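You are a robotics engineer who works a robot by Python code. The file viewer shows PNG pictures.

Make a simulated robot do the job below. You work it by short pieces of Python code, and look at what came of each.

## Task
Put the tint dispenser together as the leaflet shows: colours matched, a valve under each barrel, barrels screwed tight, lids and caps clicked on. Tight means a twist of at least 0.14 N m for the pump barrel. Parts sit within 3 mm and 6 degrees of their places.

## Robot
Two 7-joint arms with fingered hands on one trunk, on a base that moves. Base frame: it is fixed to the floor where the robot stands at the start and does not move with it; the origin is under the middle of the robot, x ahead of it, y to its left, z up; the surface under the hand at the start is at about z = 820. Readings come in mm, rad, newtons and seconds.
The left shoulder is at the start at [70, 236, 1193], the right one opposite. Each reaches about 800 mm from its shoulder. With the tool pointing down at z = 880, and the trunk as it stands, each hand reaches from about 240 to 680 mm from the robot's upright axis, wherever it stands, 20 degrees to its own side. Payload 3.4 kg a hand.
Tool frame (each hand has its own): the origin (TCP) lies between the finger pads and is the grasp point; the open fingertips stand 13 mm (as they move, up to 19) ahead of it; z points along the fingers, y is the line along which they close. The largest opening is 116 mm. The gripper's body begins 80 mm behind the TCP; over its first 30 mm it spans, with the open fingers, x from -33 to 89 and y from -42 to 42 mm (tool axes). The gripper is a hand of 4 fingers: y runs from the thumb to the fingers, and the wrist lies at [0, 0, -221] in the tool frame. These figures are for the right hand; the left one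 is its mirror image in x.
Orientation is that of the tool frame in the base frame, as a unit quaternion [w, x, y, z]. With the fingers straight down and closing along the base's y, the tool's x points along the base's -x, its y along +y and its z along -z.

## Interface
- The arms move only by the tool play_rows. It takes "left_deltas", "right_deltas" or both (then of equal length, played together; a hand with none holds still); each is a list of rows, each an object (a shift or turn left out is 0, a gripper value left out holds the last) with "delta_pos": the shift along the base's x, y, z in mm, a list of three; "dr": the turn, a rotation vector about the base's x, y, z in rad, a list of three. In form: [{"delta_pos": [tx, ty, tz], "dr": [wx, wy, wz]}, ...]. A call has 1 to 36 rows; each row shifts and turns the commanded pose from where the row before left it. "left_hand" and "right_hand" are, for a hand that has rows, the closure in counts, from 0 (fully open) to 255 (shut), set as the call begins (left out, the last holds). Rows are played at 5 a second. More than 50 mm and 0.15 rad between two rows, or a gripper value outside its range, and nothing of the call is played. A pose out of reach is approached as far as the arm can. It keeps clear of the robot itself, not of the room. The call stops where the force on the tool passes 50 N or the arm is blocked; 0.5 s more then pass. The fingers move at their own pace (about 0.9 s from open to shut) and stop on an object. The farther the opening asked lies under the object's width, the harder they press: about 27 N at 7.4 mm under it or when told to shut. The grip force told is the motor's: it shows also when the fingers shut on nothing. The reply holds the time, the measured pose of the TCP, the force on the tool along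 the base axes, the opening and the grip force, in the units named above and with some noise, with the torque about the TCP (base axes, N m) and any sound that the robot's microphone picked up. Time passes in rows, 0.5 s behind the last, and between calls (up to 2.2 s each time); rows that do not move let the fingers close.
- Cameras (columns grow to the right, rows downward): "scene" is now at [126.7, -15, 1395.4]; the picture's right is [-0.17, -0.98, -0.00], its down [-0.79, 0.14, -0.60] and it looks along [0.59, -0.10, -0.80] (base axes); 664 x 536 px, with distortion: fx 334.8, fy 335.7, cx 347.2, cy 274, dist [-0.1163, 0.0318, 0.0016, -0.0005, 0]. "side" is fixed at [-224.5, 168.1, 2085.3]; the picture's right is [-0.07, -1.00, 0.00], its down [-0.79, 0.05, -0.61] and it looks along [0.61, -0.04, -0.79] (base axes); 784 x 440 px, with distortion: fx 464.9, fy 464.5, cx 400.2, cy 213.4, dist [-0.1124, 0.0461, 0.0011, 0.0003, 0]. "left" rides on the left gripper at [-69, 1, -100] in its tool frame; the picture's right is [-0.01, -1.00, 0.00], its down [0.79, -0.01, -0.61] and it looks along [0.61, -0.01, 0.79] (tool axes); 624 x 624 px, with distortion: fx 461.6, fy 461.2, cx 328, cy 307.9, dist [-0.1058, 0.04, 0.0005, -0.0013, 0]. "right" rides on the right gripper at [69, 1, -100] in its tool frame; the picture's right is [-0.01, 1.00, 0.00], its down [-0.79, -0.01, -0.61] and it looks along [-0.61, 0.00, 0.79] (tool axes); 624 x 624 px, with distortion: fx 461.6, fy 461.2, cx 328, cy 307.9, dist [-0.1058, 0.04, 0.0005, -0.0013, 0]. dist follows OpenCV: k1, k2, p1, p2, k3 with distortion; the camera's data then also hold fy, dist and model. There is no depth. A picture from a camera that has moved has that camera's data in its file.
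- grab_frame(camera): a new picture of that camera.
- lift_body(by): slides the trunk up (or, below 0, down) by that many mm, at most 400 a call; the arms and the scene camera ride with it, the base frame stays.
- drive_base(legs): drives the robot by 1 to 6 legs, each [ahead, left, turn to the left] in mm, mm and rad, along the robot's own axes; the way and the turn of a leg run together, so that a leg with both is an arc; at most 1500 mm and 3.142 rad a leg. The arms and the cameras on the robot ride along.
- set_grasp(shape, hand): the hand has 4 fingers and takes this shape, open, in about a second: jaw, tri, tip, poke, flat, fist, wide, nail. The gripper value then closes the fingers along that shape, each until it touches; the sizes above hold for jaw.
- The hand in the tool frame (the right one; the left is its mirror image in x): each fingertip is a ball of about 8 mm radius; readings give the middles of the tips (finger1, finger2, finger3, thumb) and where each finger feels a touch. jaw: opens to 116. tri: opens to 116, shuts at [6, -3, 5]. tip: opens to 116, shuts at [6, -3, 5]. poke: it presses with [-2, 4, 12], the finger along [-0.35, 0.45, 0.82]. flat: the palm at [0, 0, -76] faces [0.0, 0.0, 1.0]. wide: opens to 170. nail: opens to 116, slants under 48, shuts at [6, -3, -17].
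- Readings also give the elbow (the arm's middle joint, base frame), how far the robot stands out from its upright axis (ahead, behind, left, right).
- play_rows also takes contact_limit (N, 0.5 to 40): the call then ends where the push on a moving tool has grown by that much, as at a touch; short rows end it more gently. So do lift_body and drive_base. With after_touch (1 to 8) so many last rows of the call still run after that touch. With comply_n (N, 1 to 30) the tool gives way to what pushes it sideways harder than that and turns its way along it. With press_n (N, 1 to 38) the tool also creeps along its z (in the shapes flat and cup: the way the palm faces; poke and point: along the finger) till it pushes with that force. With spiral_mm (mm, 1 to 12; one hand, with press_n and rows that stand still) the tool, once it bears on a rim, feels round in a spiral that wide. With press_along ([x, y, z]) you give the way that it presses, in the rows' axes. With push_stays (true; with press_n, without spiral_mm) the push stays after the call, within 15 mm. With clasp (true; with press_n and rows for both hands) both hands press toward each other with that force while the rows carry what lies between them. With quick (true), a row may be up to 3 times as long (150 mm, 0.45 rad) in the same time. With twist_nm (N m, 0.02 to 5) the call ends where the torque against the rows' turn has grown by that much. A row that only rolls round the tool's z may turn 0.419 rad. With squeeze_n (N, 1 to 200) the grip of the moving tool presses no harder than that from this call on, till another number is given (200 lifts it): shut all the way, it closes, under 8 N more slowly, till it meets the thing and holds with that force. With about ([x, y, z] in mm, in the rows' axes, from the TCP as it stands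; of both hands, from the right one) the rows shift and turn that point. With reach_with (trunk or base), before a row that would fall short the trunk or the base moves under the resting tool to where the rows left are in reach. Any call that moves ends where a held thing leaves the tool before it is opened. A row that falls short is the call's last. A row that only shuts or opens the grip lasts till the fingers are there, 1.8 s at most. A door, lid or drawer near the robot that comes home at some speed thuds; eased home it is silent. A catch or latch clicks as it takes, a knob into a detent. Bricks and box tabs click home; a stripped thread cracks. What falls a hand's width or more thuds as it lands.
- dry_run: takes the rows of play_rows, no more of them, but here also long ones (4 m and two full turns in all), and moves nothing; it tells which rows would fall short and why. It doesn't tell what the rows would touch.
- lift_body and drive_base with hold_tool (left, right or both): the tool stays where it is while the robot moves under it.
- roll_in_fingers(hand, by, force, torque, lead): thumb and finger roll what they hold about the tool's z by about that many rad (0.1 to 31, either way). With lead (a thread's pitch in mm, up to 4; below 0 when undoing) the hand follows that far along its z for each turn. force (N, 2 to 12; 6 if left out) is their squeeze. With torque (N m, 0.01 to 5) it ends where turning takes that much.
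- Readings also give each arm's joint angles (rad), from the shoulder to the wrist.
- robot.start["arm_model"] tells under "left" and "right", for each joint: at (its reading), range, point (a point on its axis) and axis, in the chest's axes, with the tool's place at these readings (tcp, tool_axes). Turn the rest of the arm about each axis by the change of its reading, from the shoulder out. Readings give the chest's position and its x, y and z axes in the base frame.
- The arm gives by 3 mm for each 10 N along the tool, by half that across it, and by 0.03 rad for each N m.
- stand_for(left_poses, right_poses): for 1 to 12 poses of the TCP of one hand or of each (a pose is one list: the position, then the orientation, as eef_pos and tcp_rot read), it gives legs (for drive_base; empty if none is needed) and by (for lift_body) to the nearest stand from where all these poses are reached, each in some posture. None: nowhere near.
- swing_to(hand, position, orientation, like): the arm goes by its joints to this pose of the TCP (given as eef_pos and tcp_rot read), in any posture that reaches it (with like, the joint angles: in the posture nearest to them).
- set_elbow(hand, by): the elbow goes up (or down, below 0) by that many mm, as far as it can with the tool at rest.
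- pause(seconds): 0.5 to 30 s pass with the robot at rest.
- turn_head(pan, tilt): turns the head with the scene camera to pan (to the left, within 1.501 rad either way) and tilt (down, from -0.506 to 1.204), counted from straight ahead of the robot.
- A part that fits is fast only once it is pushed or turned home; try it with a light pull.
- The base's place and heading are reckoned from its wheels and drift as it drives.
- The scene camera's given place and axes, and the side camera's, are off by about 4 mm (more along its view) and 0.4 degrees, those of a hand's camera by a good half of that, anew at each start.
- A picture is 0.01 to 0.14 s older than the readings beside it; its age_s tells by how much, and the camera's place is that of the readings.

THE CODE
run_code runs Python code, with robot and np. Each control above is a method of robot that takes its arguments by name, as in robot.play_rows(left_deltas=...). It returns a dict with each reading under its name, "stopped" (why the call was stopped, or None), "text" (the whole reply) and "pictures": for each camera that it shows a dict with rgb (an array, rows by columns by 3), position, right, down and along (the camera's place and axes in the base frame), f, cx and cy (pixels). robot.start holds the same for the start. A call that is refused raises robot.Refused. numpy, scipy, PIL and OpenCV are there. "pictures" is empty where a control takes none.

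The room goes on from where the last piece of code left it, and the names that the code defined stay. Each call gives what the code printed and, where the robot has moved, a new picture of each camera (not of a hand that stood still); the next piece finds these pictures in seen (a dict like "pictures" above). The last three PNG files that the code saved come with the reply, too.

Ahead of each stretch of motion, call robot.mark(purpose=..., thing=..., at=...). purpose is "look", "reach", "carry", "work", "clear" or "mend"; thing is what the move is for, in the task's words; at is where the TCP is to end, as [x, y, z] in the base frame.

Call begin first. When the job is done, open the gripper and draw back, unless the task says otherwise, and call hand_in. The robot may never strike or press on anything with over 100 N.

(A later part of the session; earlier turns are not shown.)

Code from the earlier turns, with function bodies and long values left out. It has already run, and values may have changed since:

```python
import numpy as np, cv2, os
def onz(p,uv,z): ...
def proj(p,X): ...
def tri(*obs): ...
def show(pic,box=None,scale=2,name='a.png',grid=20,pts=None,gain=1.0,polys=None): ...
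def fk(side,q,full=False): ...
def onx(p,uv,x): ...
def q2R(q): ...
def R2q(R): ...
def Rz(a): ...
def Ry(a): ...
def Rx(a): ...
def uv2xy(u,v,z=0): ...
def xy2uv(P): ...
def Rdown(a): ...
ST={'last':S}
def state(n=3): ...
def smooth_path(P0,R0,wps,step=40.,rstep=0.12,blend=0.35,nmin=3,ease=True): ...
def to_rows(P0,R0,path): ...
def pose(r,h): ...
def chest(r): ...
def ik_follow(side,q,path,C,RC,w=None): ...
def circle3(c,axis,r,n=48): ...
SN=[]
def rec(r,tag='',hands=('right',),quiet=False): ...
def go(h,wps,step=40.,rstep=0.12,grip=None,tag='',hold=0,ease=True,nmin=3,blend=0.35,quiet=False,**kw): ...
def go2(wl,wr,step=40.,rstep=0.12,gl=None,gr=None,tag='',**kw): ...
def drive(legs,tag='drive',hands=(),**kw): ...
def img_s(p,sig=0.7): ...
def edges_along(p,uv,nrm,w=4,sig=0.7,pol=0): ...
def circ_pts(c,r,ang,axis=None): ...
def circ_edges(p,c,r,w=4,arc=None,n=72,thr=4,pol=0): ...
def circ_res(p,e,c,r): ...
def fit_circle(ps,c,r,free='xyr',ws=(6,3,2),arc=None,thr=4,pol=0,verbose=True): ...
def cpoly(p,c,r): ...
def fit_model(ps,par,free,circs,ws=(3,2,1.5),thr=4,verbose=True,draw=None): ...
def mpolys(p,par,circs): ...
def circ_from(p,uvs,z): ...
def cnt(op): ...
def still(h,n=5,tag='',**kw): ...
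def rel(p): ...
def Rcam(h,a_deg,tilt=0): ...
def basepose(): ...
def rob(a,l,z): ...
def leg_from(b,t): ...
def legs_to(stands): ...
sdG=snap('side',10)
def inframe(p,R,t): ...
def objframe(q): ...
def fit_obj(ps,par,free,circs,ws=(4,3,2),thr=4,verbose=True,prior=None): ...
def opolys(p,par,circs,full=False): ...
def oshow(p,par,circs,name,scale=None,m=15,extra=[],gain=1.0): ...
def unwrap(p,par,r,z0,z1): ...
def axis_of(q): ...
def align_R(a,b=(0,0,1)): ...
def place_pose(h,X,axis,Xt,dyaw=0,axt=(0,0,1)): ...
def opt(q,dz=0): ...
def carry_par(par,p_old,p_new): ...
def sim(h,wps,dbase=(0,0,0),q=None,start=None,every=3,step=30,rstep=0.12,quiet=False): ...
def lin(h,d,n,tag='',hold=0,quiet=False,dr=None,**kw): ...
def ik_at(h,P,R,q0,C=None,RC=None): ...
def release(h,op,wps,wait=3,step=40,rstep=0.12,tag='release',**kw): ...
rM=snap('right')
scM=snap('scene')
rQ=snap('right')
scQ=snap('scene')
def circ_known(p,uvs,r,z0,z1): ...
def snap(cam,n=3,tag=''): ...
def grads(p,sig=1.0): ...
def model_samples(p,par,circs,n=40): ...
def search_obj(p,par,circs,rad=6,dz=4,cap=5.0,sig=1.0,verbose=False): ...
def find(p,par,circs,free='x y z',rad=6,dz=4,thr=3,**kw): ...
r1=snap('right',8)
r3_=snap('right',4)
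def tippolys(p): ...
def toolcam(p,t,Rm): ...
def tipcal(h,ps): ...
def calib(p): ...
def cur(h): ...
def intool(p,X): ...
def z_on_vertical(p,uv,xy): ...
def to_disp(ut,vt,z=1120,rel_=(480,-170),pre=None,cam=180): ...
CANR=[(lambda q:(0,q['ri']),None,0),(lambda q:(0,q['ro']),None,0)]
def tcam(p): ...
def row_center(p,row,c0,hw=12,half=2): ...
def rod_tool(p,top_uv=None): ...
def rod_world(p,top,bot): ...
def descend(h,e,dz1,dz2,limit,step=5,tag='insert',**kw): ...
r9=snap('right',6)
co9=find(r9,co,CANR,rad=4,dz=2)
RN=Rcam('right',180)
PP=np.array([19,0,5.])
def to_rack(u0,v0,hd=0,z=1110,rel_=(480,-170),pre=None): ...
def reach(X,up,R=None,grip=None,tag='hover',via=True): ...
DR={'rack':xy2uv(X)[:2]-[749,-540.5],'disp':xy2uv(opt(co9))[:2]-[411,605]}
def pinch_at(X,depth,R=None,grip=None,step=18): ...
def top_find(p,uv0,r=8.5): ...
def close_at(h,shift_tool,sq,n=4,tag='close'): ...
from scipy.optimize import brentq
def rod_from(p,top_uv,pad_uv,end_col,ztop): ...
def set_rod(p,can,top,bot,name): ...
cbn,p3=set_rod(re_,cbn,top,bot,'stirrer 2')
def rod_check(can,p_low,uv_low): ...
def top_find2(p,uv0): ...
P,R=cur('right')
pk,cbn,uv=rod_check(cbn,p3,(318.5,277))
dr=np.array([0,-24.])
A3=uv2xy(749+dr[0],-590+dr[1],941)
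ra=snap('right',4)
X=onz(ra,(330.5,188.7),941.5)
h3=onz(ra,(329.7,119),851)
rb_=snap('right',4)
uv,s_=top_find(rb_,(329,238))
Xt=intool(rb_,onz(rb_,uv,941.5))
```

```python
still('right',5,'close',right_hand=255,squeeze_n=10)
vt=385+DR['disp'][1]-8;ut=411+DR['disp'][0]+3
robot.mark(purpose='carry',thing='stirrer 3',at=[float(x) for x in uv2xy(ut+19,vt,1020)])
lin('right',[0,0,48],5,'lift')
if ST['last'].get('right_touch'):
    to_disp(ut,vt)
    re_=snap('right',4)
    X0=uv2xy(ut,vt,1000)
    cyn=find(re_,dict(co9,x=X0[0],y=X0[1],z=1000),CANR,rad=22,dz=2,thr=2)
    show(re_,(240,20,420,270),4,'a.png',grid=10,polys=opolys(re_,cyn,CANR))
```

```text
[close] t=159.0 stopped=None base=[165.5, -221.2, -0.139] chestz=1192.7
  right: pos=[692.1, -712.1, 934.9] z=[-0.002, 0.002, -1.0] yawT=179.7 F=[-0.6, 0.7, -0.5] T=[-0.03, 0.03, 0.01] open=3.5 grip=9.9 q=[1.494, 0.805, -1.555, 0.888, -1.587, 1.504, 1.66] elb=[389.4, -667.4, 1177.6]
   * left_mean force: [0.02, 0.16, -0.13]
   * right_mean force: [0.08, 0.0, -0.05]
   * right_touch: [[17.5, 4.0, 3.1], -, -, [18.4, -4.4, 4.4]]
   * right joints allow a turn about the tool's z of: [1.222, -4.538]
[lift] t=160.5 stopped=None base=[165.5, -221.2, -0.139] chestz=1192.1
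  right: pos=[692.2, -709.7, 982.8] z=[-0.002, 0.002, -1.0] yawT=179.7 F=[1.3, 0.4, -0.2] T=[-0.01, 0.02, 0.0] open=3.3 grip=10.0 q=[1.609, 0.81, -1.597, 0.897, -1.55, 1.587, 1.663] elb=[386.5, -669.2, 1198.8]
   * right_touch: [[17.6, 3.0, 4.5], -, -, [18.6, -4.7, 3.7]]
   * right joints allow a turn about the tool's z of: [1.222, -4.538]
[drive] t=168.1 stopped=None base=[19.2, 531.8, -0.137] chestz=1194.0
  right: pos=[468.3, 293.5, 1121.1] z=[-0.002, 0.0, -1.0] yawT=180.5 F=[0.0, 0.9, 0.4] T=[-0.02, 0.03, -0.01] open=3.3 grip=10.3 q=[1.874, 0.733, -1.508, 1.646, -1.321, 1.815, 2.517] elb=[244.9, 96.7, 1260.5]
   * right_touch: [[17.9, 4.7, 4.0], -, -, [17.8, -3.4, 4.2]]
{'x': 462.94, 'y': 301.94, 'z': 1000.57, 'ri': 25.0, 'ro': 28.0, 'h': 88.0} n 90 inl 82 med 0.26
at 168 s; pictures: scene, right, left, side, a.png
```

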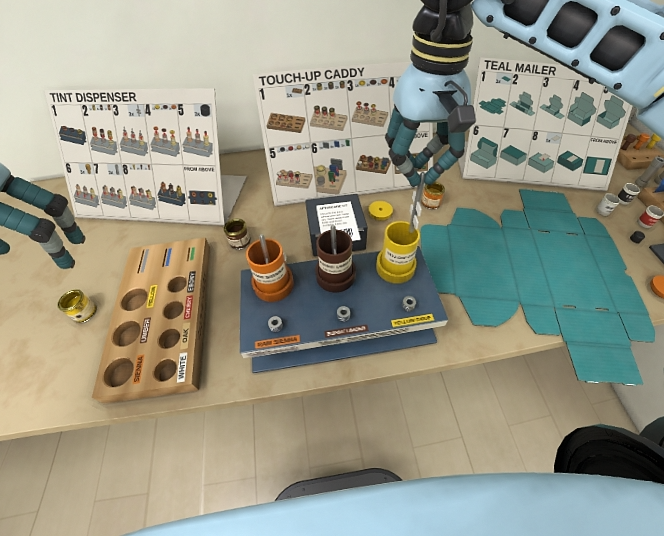

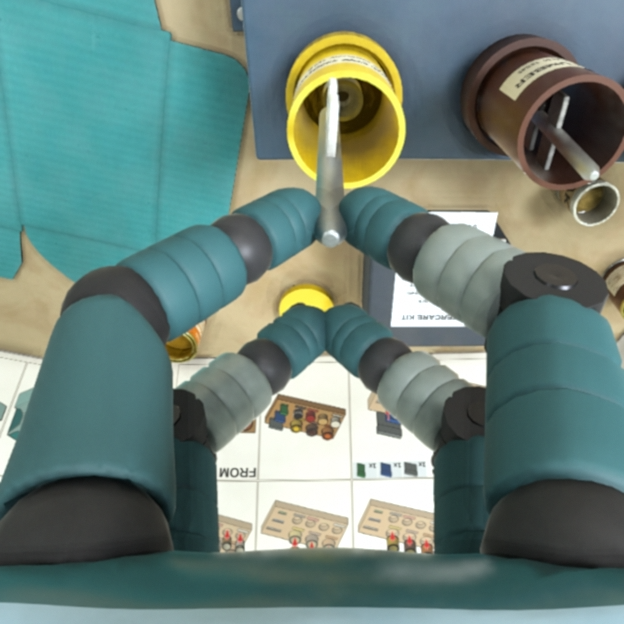

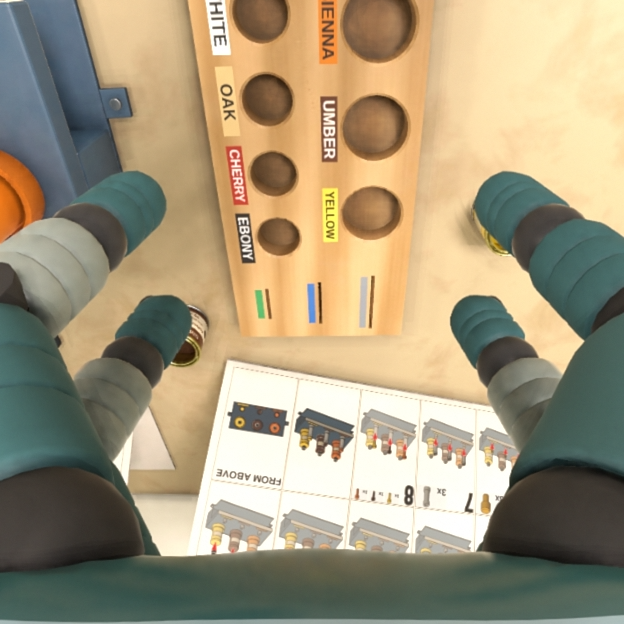

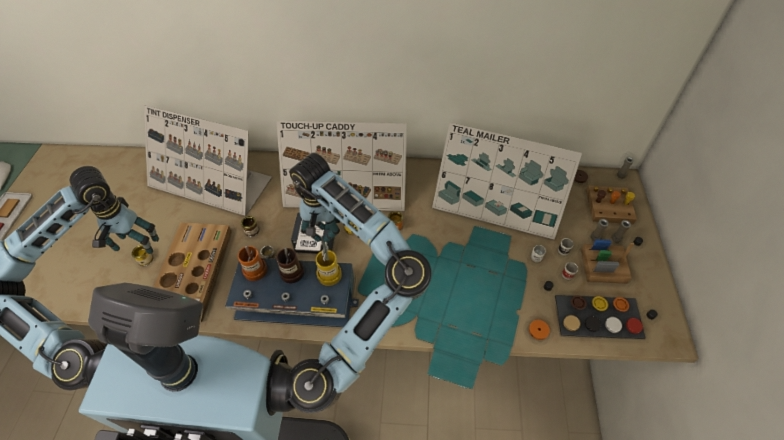

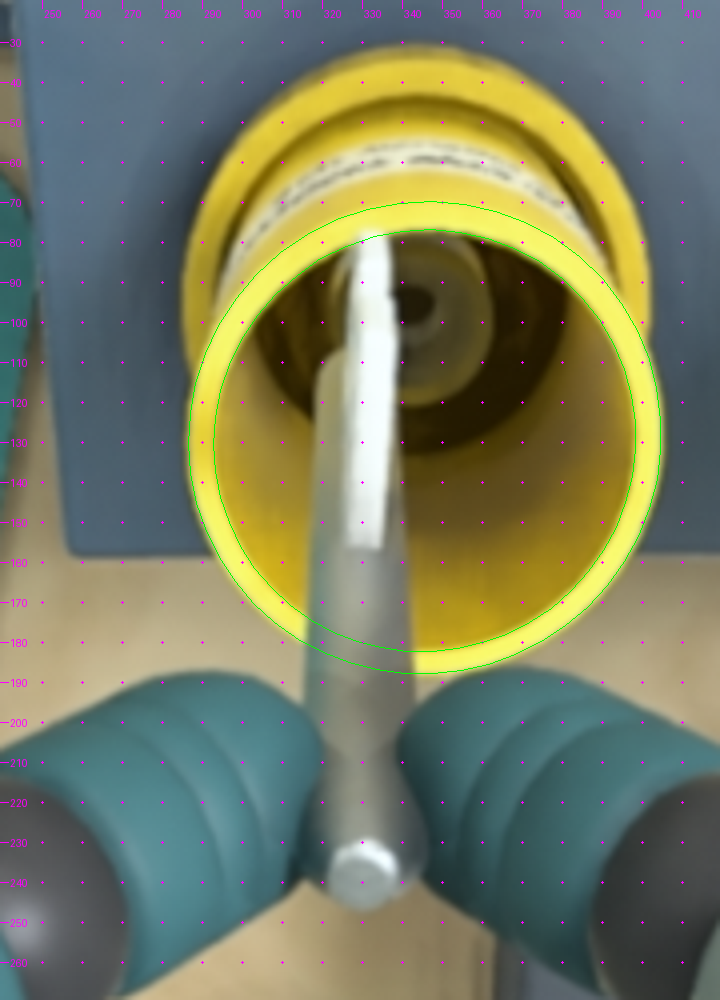

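```python
top,bot=rod_from(re_,(330,238.5),(332.5,77),327.5,-6.4)
cyn,p3=set_rod(re_,dict(cyn),top,bot,'stirrer 3')
if p3 is not None:
    P,R=cur('right')
    robot.mark(purpose='clear',thing='stirrer 3',at=[float(x) for x in P+[0,0,65]])
    release('right',26,[(P+[0,0,35],R),(P+[0,0,65],RN)],wait=2,step=30)
    pk=snap('right',4);cyn=find(pk,cyn,CANR,rad=5,dz=2)
    show(pk,(240,20,420,230),3,'a.png',grid=10,gain=1.0)
    show(p3,(240,20,420,330),2,'b.png',grid=10,gain=1.0)
    DR['disp']=xy2uv(opt(cyn))[:2]-[411,385];print(DR)
    lidpic=[p for p in SN if p is rM][0]
    show(rM,(235,115,335,215),6,'c.png',grid=10)
```

```text
rod tool [18.6  0.5 -6.4] [ 19.9  -0.3 103.6]
{'x': 463.53, 'y': 303.63, 'z': 1000.74, 'ri': 25.0, 'ro': 28.0, 'h': 88.0} n 92 inl 87 med 0.23
err [-0.1 -0.2]
[insert] t=173.2 stopped=None base=[19.2, 531.9, -0.137] chestz=1193.2
  right: pos=[482.7, 299.4, 1022.5] z=[0.013, 0.009, -1.0] yawT=180.3 F=[-0.9, -0.7, 0.1] T=[0.01, -0.02, 0.01] open=3.0 grip=9.7 q=[1.707, 0.754, -1.587, 1.71, -1.468, 1.616, 2.525] elb=[249.1, 95.7, 1222.0]
   * right_touch: [[18.6, 5.1, 4.3], -, -, [18.0, -3.2, 4.1]]
   * right joints allow a turn about the tool's z of: [0.524, -5.411]
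{'x': 464.0, 'y': 302.59, 'z': 1000.71, 'ri': 25.0, 'ro': 28.0, 'h': 88.0} n 75 inl 67 med 0.24
top over rim [-0.1 -0.8 28. ]
[release] t=176.1 stopped=None base=[19.2, 531.9, -0.137] chestz=1193.2
  right: pos=[482.0, 298.3, 1085.7] z=[0.002, -0.006, -1.0] yawT=179.9 F=[-0.1, -0.6, 0.5] T=[-0.01, 0.01, 0.0] open=25.4 grip=0.1 q=[1.805, 0.709, -1.524, 1.634, -1.386, 1.759, 2.519] elb=[253.7, 102.5, 1248.7]
   * right joints allow a turn about the tool's z of: [0.524, -5.411]
{'x': 463.56, 'y': 302.14, 'z': 999.73, 'ri': 25.0, 'ro': 28.0, 'h': 88.0} n 94 inl 92 med 0.25
{'rack': array([ 13.1, -23.7]), 'disp': array([  8. , -23.6])}
at 176 s; pictures: scene, right, side, a.png, b.png, c.png
```

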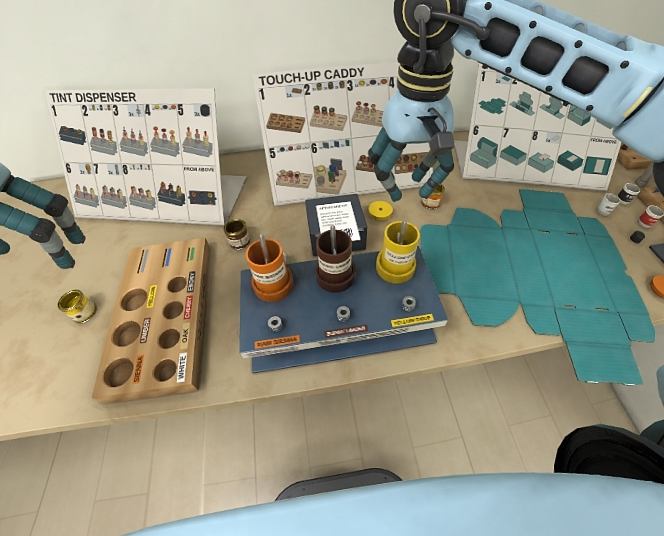

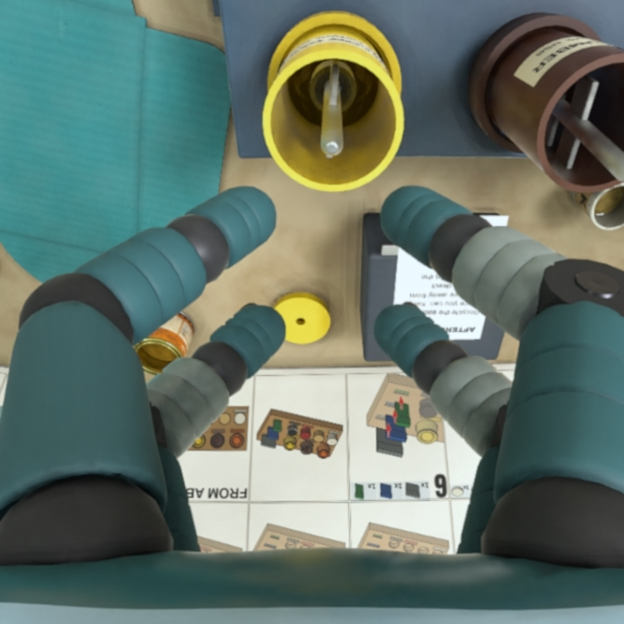

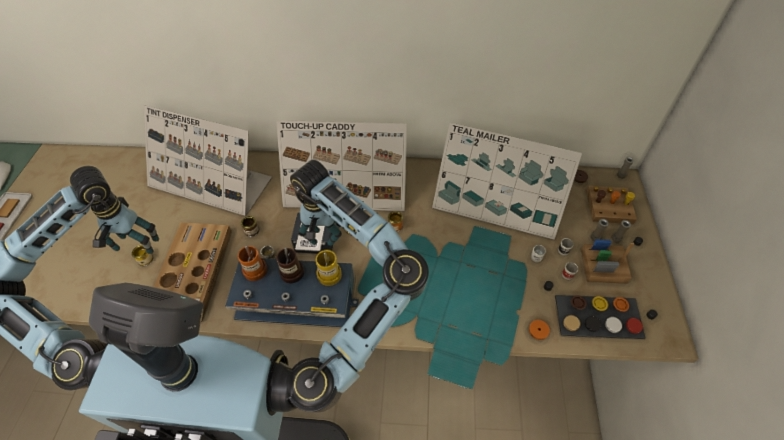

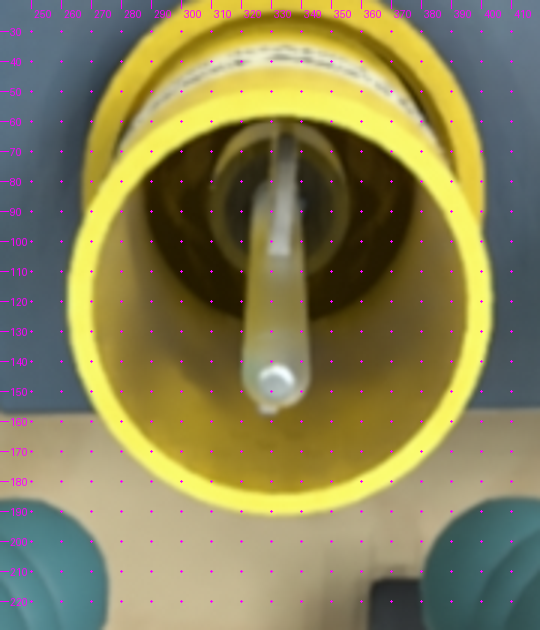

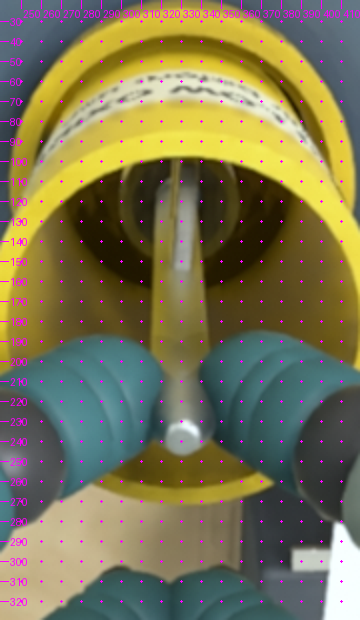

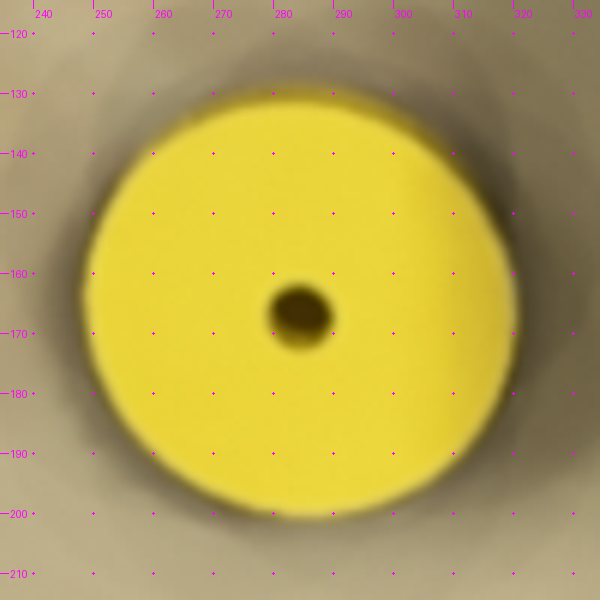

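```python
LID=[(lambda q:(0,q['r']),None,0),(lambda q:(-q['h'],q['r']),(-50,50),0),(lambda q:(0,q['rh']),None,0)]
X=onz(rM,(284.5,167),833)
ly=fit_obj(rM,dict(x=X[0],y=X[1],z=833,r=30,h=5,rh=4.6),'x y r rh',[LID[0],LID[2]]);print(xy2uv(opt(ly)))
X=onz(pk,(300.7,321.5),833)
ly2=fit_obj(pk,dict(ly,x=X[0],y=X[1]),'x y r h',LID[:2]);print(xy2uv(opt(ly2)))
X=onz(r3_,(386,405),833)
lb=fit_obj(r3_,dict(ly,x=X[0],y=X[1],h=6),'x y r h',[(lambda q:(0,q['r']),(120,330),0),(lambda q:(-q['h'],q['r']),(-50,0),0)]);print(xy2uv(opt(lb)))
show(r1,(325,300,400,365),8,'a.png',grid=0,gain=1.8)
show(pk,(255,280,395,400),6,'b.png',grid=10)
print('printer bottom right',xy2uv(onz(pk,(363,214),820)),'top',xy2uv(onz(pk,(364,360),890)))
for nm,a_,b_ in [('caddy bottom right',(rQ,(378,254)),(scQ,(415,214))),('caddy BL',(scM,(349,231)),(sdG,(282,207))),('caddy TR',(scQ,(414,81)),(sdG,(406,124)))]:
    X,res=tri(a_,b_);print(nm,xy2uv(X),res)
for z in [820,840,860]: print(z,xy2uv(onz(pk,(300,369),z)),xy2uv(onz(rM,(300,243),z))+np.r_[DR['disp'],0])
```

```text
{'x': 687.63, 'y': 260.88, 'z': 833.0, 'r': 29.51, 'h': 5.0, 'rh': 4.25} n 96 inl 96 med 0.07
[646.6 350.4 833. ]
{'x': 694.42, 'y': 238.3, 'z': 833.0, 'r': 29.47, 'h': -0.01, 'rh': 4.25} n 86 inl 84 med 0.05
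[656.4 328.9 833. ]
{'x': 865.98, 'y': -573.14, 'z': 833.0, 'r': 28.47, 'h': 7.82, 'rh': 4.25} n 48 inl 35 med 0.33
[ 934.8 -452.3  833. ]
printer bottom right [546.3 387.8 820. ] top [654.7 389.2 890. ]
caddy bottom right [728.2 188.8 832.9] [8.8 8.8]
caddy BL [707.5 607.5 842.5] [3. 3.]
caddy TR [ 868.2  193.2 1094.9] [0.9 0.9]
820 [736.8 324.5 820. ] [733.7 335.5 820. ]
840 [716.6 326.5 840. ] [722.4 337.  840. ]
860 [696.4 328.5 860. ] [711.  338.5 860. ]
at 176 s; pictures: a.png, b.png
```

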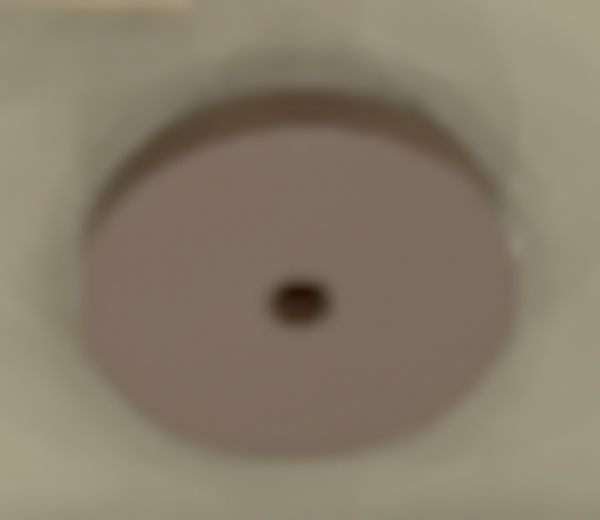

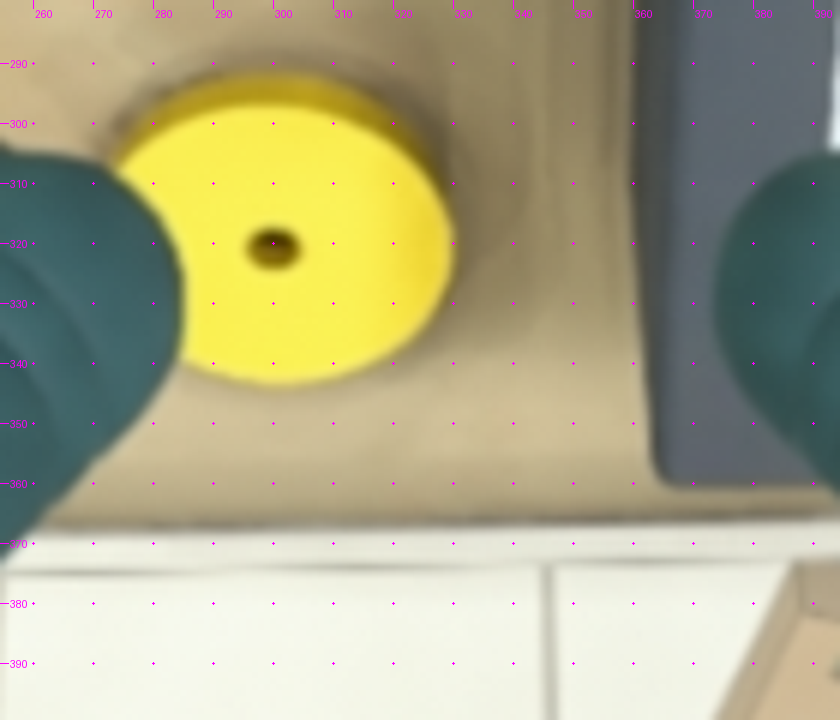

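```python
Ld=opt(ly2);RL=Rcam('right',265)
w=[(uv2xy(600,320,1060),Rcam('right',215)),(Ld+[0,0,130],RL),(Ld+[0,0,65],RL)]
P,R=cur('right');b0=xy2uv(np.r_[basepose()[:2],0]);db=uv2xy(65-b0[0],0,0)
o=sim('right',w+[(Ld+[0,0,2],RL),(Ld+[0,0,200],RL),(opt(cyn)+[0,0,70],RL),(opt(cyn)+[0,0,10],RL)],db,every=6)
if max(x[2] for x in o)<0.5:
    robot.mark(purpose='reach',thing='yellow lid',at=[float(x) for x in Ld])
    rec(robot.set_grasp(shape='jaw',hand='right'),'jaw',quiet=True)
    drive(legs_to([(65,b0[1],0)]))
    go('right',w,step=40,rstep=0.14,grip=cnt(68),tag='hover')
    pa=snap('right',5)
```

```text
r [ 557.4  357.5 1084.3] [1.8, 0.71, -1.53, 1.62, -1.39, 1.75, 2.46] elbow [ 356.2  137.1 1245.8] 0.0
r [ 606.1  321.  1049.5] [1.72, 0.69, -1.54, 1.41, -1.48, 1.7, 1.59] elbow [ 363.1  142.1 1227.9] 0.0
r [651.5 328.2 970.8] [1.58, 0.54, -1.59, 1.14, -1.56, 1.56, 0.77] elbow [ 386.   178.7 1195.6] 0.0
r [656.4 328.9 865.1] [1.41, 0.47, -1.65, 1.01, -1.62, 1.36, 0.65] elbow [ 389.5  196.2 1149.7] 0.0
r [ 645.2  330.5 1031.8] [1.68, 0.54, -1.56, 1.16, -1.51, 1.67, 0.71] elbow [ 383.8  177.2 1221.1] 0.0
r [ 475.4  353.7 1061. ] [1.74, 0.91, -1.48, 2.02, -1.37, 1.73, 1.22] elbow [ 323.1   95.1 1229.5] 0.0
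r [ 419.   361.4 1009.7] [1.67, 1.0, -1.53, 2.28, -1.45, 1.62, 1.37] elbow [ 306.8   78.7 1211.8] 0.0
[drive] t=178.8 stopped=None base=[132.1, 512.8, -0.128] chestz=1192.9
[hover] t=182.4 stopped=None base=[132.1, 512.8, -0.128] chestz=1193.5
  right: pos=[691.4, 237.2, 899.8] z=[0.0, 0.003, -1.0] yawT=-95.0 F=[-0.2, 0.3, -0.7] T=[0.0, -0.02, 0.02] open=69.3 grip=0.1 q=[1.454, 0.518, -1.609, 1.098, -1.616, 1.435, 0.675] elb=[407.8, 131.4, 1165.3]
   * right joints allow a turn about the tool's z of: [2.269, -3.665]
at 182 s; pictures: scene, right, left, side
```

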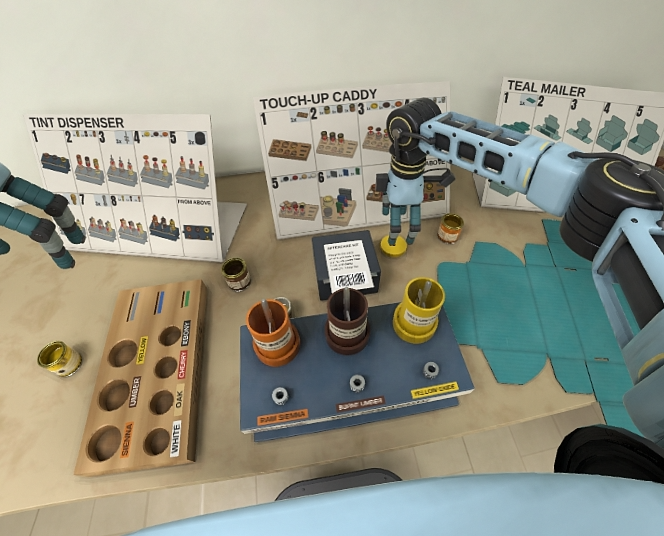

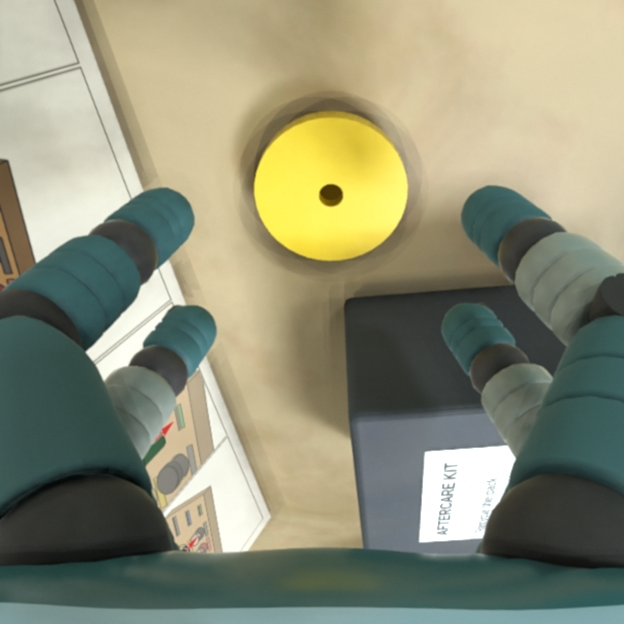

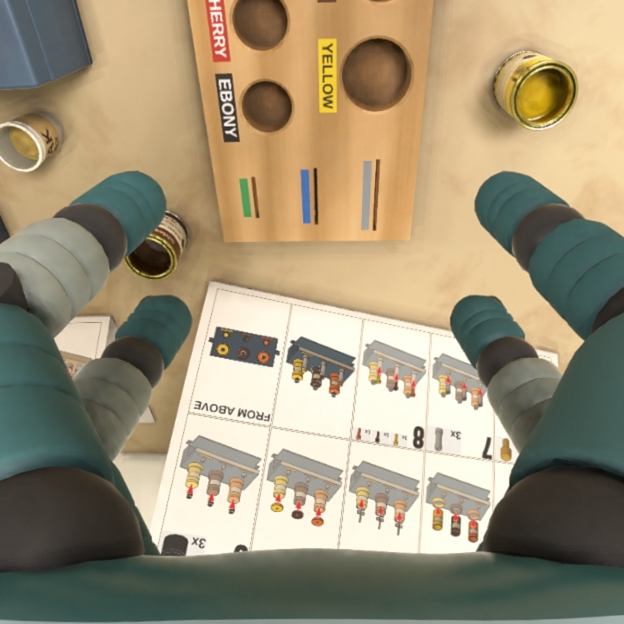

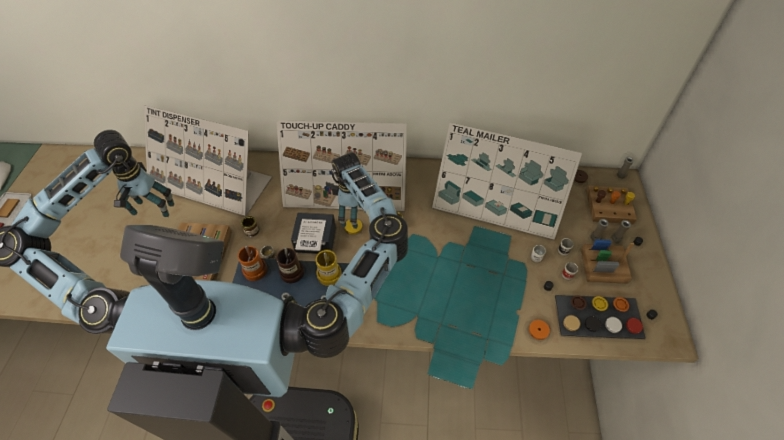

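```python
X=onz(pa,(331,195),833)
la=fit_obj(pa,dict(x=X[0],y=X[1],z=833,r=29,h=8,rh=4.3),'x y r h rh',LID,ws=(5,3,2))
zc1=pa['position'][2];zc2=rM['position'][2];zc3=pk['position'][2]
for zc,r_ in [(zc2,ly['r']),(zc3,ly2['r'])]:
    z=brentq(lambda z:la['r']*(zc1-z)/(zc1-833)-r_*(zc-z)/(zc-833),800,860);print(z,r_*(zc-z)/(zc-833))
print('table z check via printer foot',xy2uv(onz(pa,(346,299),820)),xy2uv(onz(pk,(363,214),820)))
oshow(pa,la,LID,'a.png',scale=4,m=25)
```

```text
{'x': 691.43, 'y': 239.55, 'z': 833.0, 'r': 29.71, 'h': 8.61, 'rh': 4.61} n 133 inl 133 med 0.07
835.0080268334838 29.353892298651676
835.5701382247291 29.25407911669669
table z check via printer foot [651.1 390.2 820. ] [546.3 387.8 820. ]
at 182 s; pictures: a.png
```

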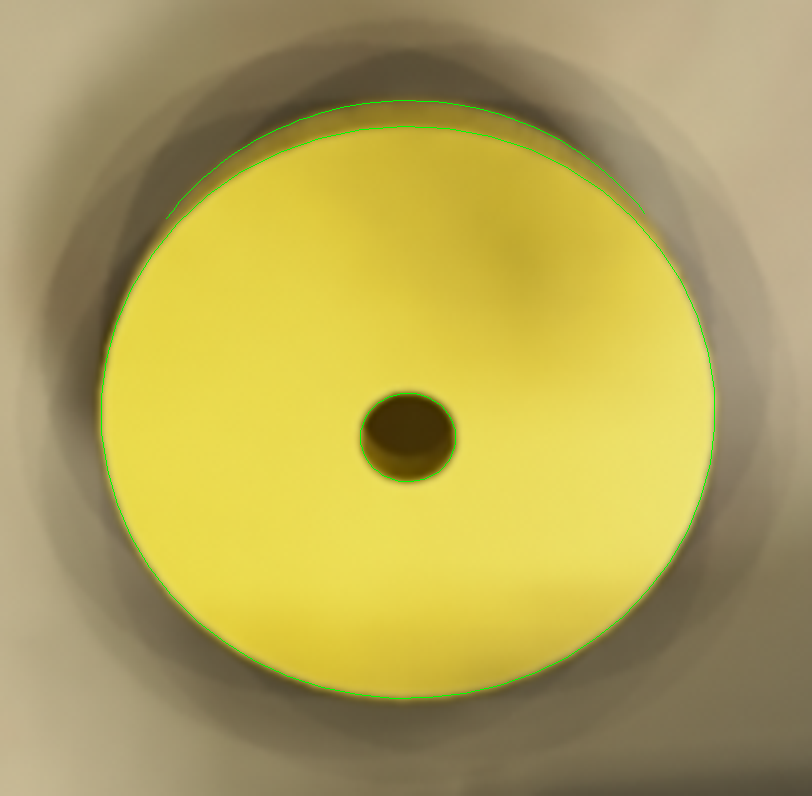

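```python
la=fit_obj(pa,dict(la,z=835.3),'x y r h rh',LID)
LIDP=dict(r=la['r'],h=8.3,rh=la['rh'])
tg=np.array([la['x'],la['y'],836.3])
robot.mark(purpose='reach',thing='yellow lid',at=[float(x) for x in tg])
go('right',[(tg+[0,0,25],RL),(tg,RL)],step=18,tag='down')
pb_=snap('right',3)
lb_=find(pb_,la,LID,rad=4,dz=3);print('lid in tool',intool(pb_,opt(lb_)))
```

```text
{'x': 691.21, 'y': 238.55, 'z': 835.3, 'r': 29.3, 'h': 8.49, 'rh': 4.55} n 133 inl 133 med 0.07
[down] t=184.1 stopped=None base=[132.1, 512.8, -0.128] chestz=1193.5
  right: pos=[693.5, 239.6, 835.5] z=[-0.007, -0.003, -1.0] yawT=-95.0 F=[0.1, 0.2, -0.1] T=[-0.01, -0.02, -0.01] open=69.3 grip=0.1 q=[1.349, 0.449, -1.637, 0.977, -1.651, 1.328, 0.639] elb=[410.2, 147.8, 1136.1]
   * right joints allow a turn about the tool's z of: [2.269, -3.491]
{'x': 692.08, 'y': 238.71, 'z': 835.64, 'r': 29.3, 'h': 8.49, 'rh': 4.55} n 143 inl 143 med 0.25
lid in tool [ 0.4  1.  -0.1]
at 184 s; pictures: scene, right, side
```

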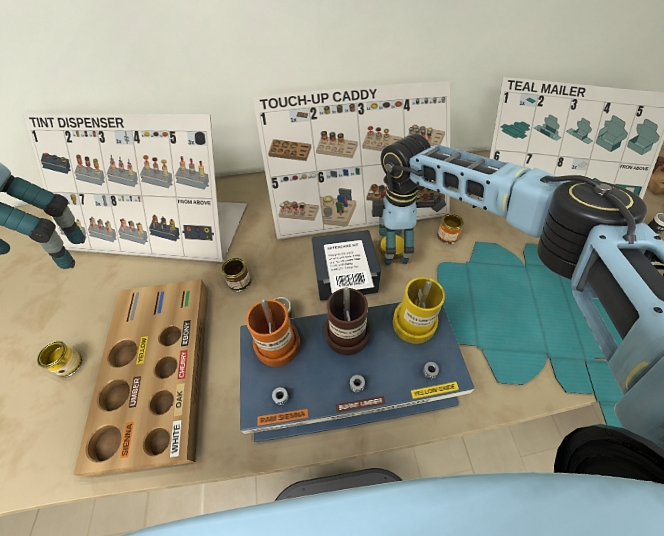

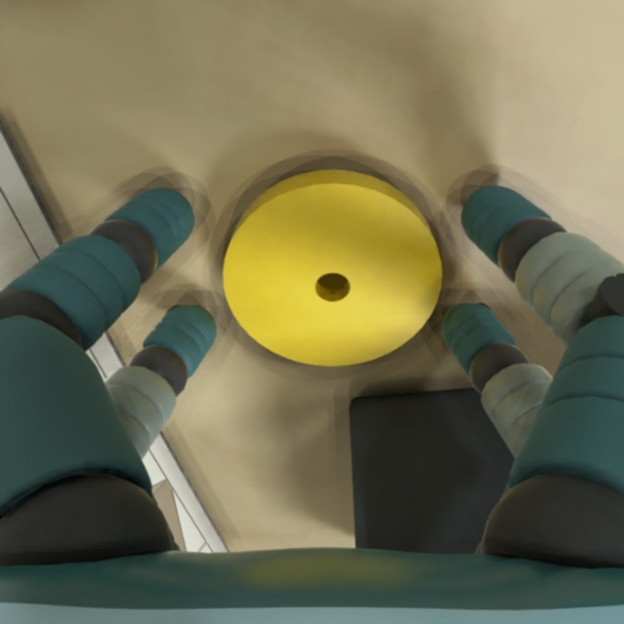

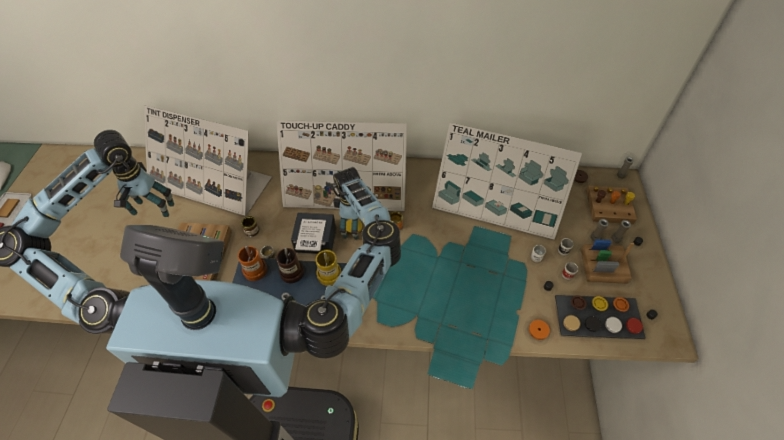

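```python
still('right',4,'close',right_hand=255,squeeze_n=15)
Cy=opt(cyn)
robot.mark(purpose='carry',thing='yellow lid',at=[float(x) for x in Cy+[0,0,10]])
P,R=cur('right')
go('right',[(P+[0,0,60],R),(uv2xy(600,345,1030),R),(uv2xy(500,375,1075),R),(Cy+uv2xy(0,20,75),R)],step=40,tag='carry')
pc_=snap('right',5)
hl=find(pc_,dict(carry_par(lb_,pb_,pc_),ax=0,ay=0),LID,'x y z ax ay',rad=4,dz=3);print('lid in tool',intool(pc_,opt(hl)))
CANN=[(lambda q:(0,q['ri']),(-100,100),0),(lambda q:(0,q['ro']),(-100,100),0)]
cyn=find(pc_,cyn,CANN,rad=8,dz=2)
show(pc_,(200,30,460,380),3,'a.png',grid=10,polys=opolys(pc_,hl,LID)+opolys(pc_,cyn,CANN),pts=proj(pc_,opt(cyn)+[0,0,26.7]))
```

```text
[close] t=186.3 stopped=None base=[132.1, 512.8, -0.128] chestz=1193.5
  right: pos=[693.6, 239.7, 835.3] z=[-0.005, -0.004, -1.0] yawT=-95.0 F=[-0.7, -0.6, 0.0] T=[0.02, -0.01, 0.01] open=41.0 grip=14.8 q=[1.349, 0.449, -1.637, 0.979, -1.651, 1.328, 0.641] elb=[410.2, 147.8, 1136.1]
   * left_mean force: [-0.13, 0.04, 0.06]
   * right_mean force: [-0.2, 0.02, 0.03]
   * right_touch: [[16.7, 24.4, 3.9], [-15.1, 25.1, 4.3], [-17.6, -23.2, 3.7], [15.5, -23.9, 4.2]]
   * right joints allow a turn about the tool's z of: [2.269, -3.491]
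[carry] t=189.6 stopped=None base=[132.1, 512.8, -0.128] chestz=1192.3
  right: pos=[467.3, 322.0, 1075.9] z=[-0.002, -0.004, -1.0] yawT=-95.1 F=[0.1, -1.0, -0.3] T=[0.01, 0.0, 0.01] open=40.8 grip=14.8 q=[1.792, 0.899, -1.431, 2.203, -1.274, 1.742, 1.433] elb=[333.1, 57.0, 1239.4]
   * right_touch: [[17.6, 23.4, 4.4], [-15.0, 24.2, 3.4], [-18.0, -23.0, 4.1], [16.4, -22.5, 4.1]]
   * right joints allow a turn about the tool's z of: [1.571, -4.363]
{'x': 466.53, 'y': 321.36, 'z': 1077.13, 'r': 29.3, 'h': 8.49, 'rh': 4.55, 'ax': -0.64, 'ay': 0.83} n 131 inl 122 med 0.27
lid in tool [ 0.1  0.3 -1.2]
{'x': 465.0, 'y': 302.28, 'z': 1000.8, 'ri': 25.0, 'ro': 28.0, 'h': 88.0} n 93 inl 89 med 0.24
at 190 s; pictures: scene, right, side, a.png
```

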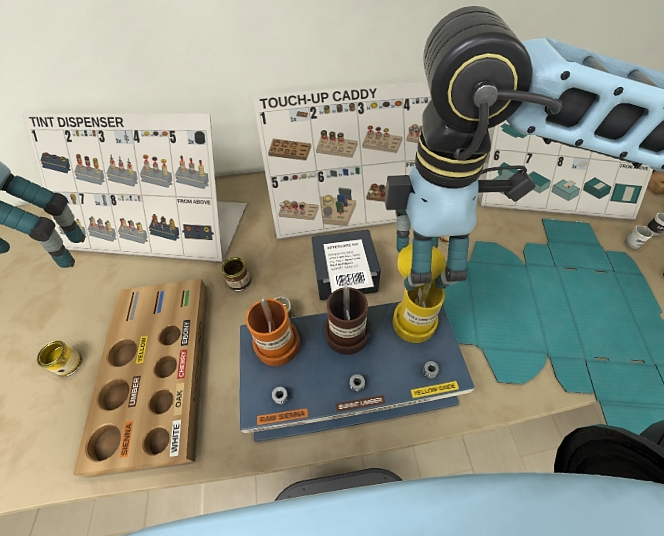

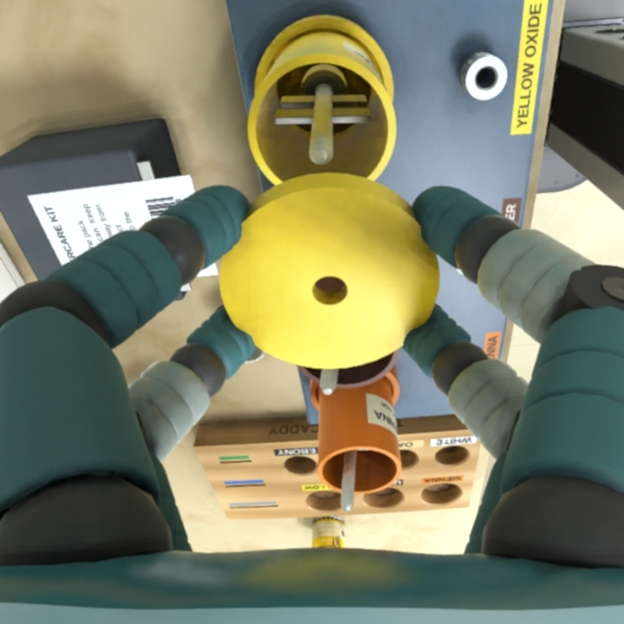

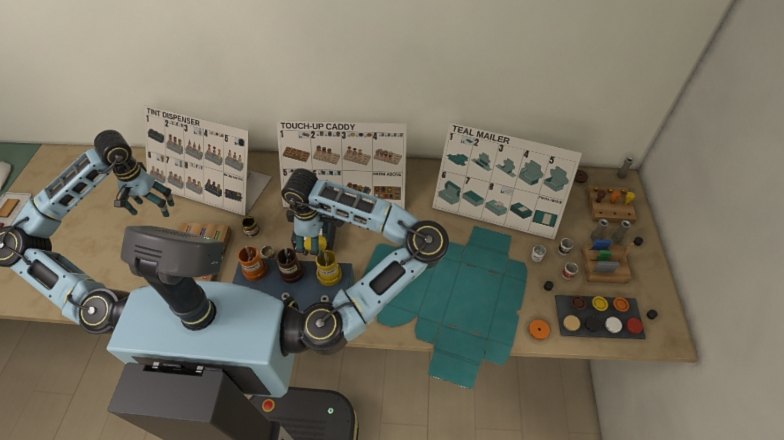

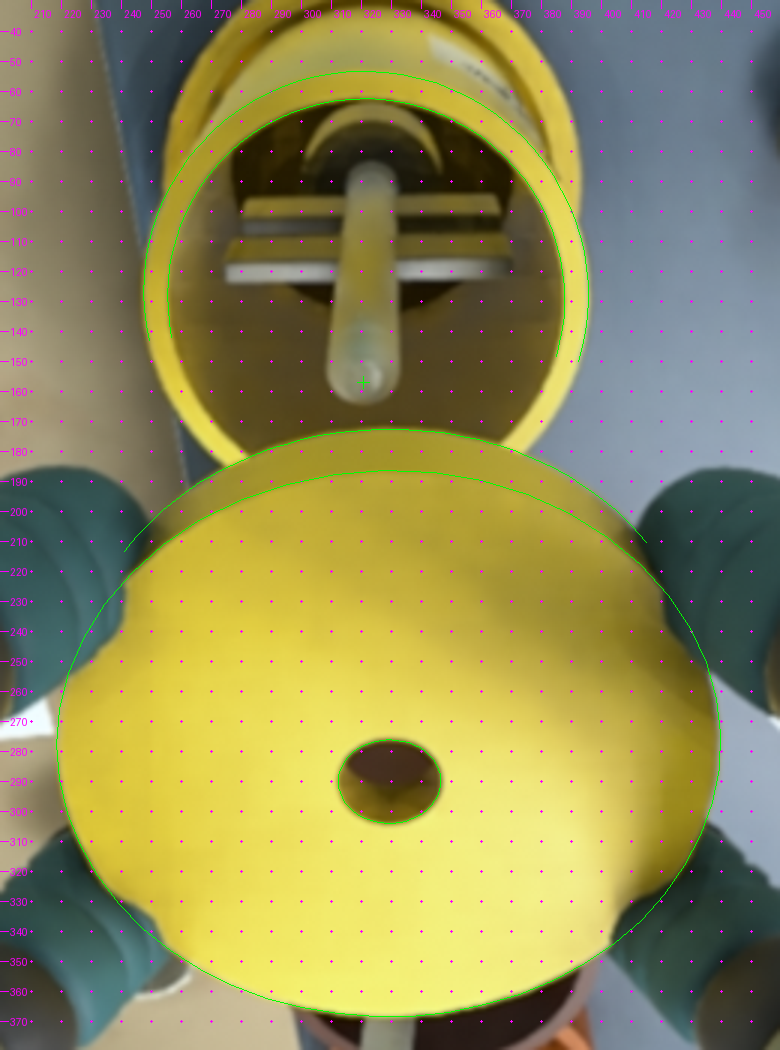

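```python
CANN=[(lambda q:(0,q['ri']),(-55,55),0),(lambda q:(0,q['ro']),(-60,60),0)]
Pn,Rn2=place_pose('right',opt(hl),axis_of(hl),opt(cyn)+[0,0,45])
go('right',[(Pn+[0,0,12],Rn2),(Pn,Rn2)],step=15,tag='over rod',quiet=True)
pd1=snap('right',4)
hl=fit_obj(pd1,carry_par(hl,pc_,pd1),'x y z ax ay',LID,ws=(3,2))
cy1=find(pd1,cyn,CANN,rad=3,dz=2)
e=opt(cy1)[:2]-opt(hl,-12)[:2];print('err',e,'height',hl['z']-cy1['z'])
if np.linalg.norm(e)<2.5:
    descend('right',e,3,hl['z']-cy1['z']-3-5,5,step=3)
    pd2=snap('right',4)
    hl=fit_obj(pd2,carry_par(hl,pd1,pd2),'x y z ax ay',LID,ws=(3,2));print('lid top over rim',opt(hl)-opt(cy1))
```

```text
{'x': 463.67, 'y': 301.96, 'z': 1046.71, 'r': 29.3, 'h': 8.49, 'rh': 4.55, 'ax': 0.03, 'ay': -0.53} n 125 inl 110 med 0.25
{'x': 464.23, 'y': 301.23, 'z': 1001.76, 'ri': 25.0, 'ro': 28.0, 'h': 88.0} n 95 inl 92 med 0.13
err [ 0.6 -0.8] height 44.95332923286662
[insert] t=195.1 stopped=stopped in row 15 (right hand): the force on the tool changed by as much as was asked; the commanded pose now lies on the row's line, as far along as the tool got base=[132.1, 512.8, -0.128] chestz=1192.3
  right: pos=[463.8, 302.6, 1008.3] z=[-0.006, 0.008, -1.0] yawT=-95.1 F=[-0.9, -0.1, 2.0] T=[-0.02, -0.01, -0.02] open=40.5 grip=15.7 q=[1.651, 1.007, -1.515, 2.279, -1.45, 1.632, 1.372] elb=[314.2, 35.6, 1208.1]
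   * right_touch: [[16.4, 23.6, 4.4], [-14.0, 24.2, 3.6], [-17.2, -23.1, 3.9], [16.5, -23.3, 3.9]]
   * right joints allow a turn about the tool's z of: [1.571, -4.363]
   * stopped in row 15 (right hand): the force on the tool changed by as much as was asked; the commanded pose now lies on the row's line, as far along as the tool got
{'x': 464.24, 'y': 302.02, 'z': 1010.21, 'r': 29.3, 'h': 8.49, 'rh': 4.55, 'ax': 0.06, 'ay': -1.79} n 82 inl 60 med 0.34
lid top over rim [0.  0.8 8.5]
at 195 s; pictures: scene, right, side
```

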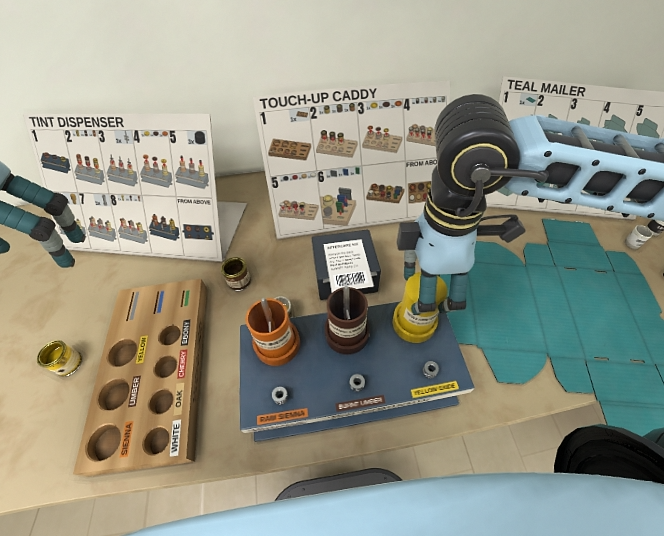

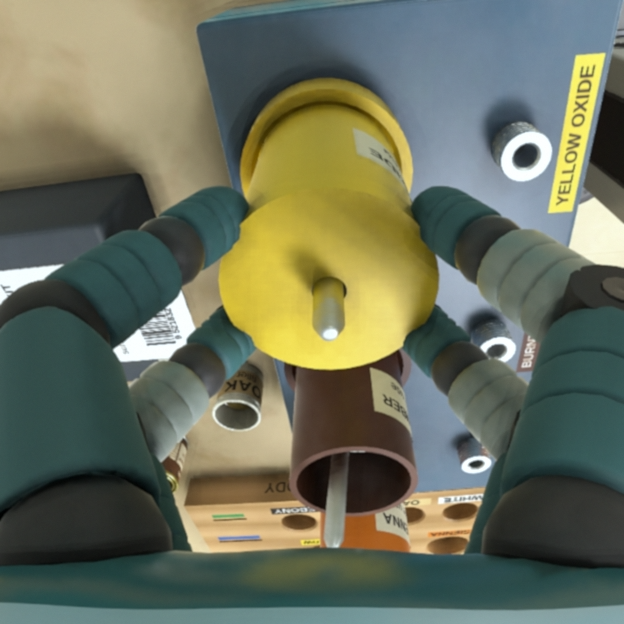

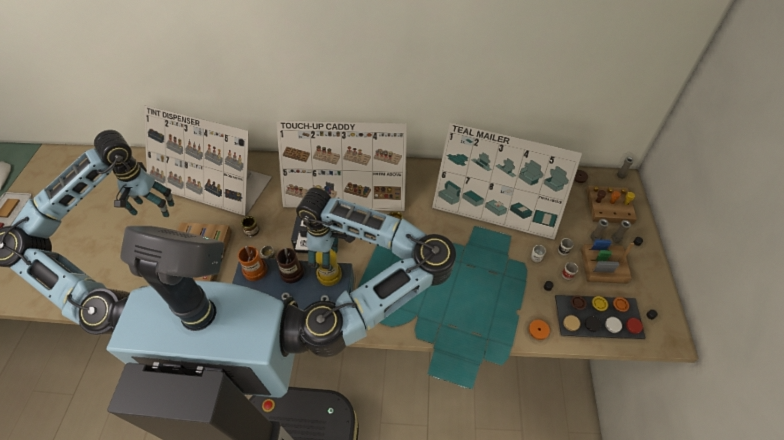

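```python
robot.mark(purpose='work',thing='yellow lid',at=[float(x) for x in cur('right')[0]-[0,0,2]])
r_=still('right',8,'press',press_n=16,squeeze_n=27)
pd3=snap('right',4)
LIDT=[(lambda q:(0,q['r']),None,0),(lambda q:(0,q['rh']),(-90,90),0)]
hl=find(pd3,carry_par(hl,pd2,pd3),LIDT,rad=2,dz=4);print('lid top over rim',opt(hl)-opt(cy1),'in tool',intool(pd3,opt(hl)))
```

```text
[press] t=197.4 stopped=None base=[132.1, 512.8, -0.128] chestz=1193.1
  right: pos=[465.4, 301.7, 1005.8] z=[-0.006, 0.008, -1.0] yawT=-95.1 F=[1.5, 0.4, 15.2] T=[0.01, -0.03, 0.02] open=40.5 grip=27.4 q=[1.644, 1.007, -1.518, 2.278, -1.459, 1.627, 1.37] elb=[313.6, 34.1, 1206.5]
   * left_mean force: [-0.11, -0.02, -0.21]
   * right_mean force: [0.97, -0.2, 12.64]
   * right_touch: [[17.1, 22.4, 4.5], [-15.7, 22.9, 4.5], [-16.6, -23.4, 3.5], [16.4, -23.3, 3.6]]
   * right joints allow a turn about the tool's z of: [1.571, -4.363]
   * heard: snap
{'x': 465.0, 'y': 301.33, 'z': 1008.49, 'r': 29.3, 'h': 8.49, 'rh': 4.55, 'ax': -0.05, 'ay': -1.76} n 85 inl 72 med 0.21
lid top over rim [0.8 0.1 6.7] in tool [-0.1  0.1 -1.9]
at 197 s; pictures: scene, side
```

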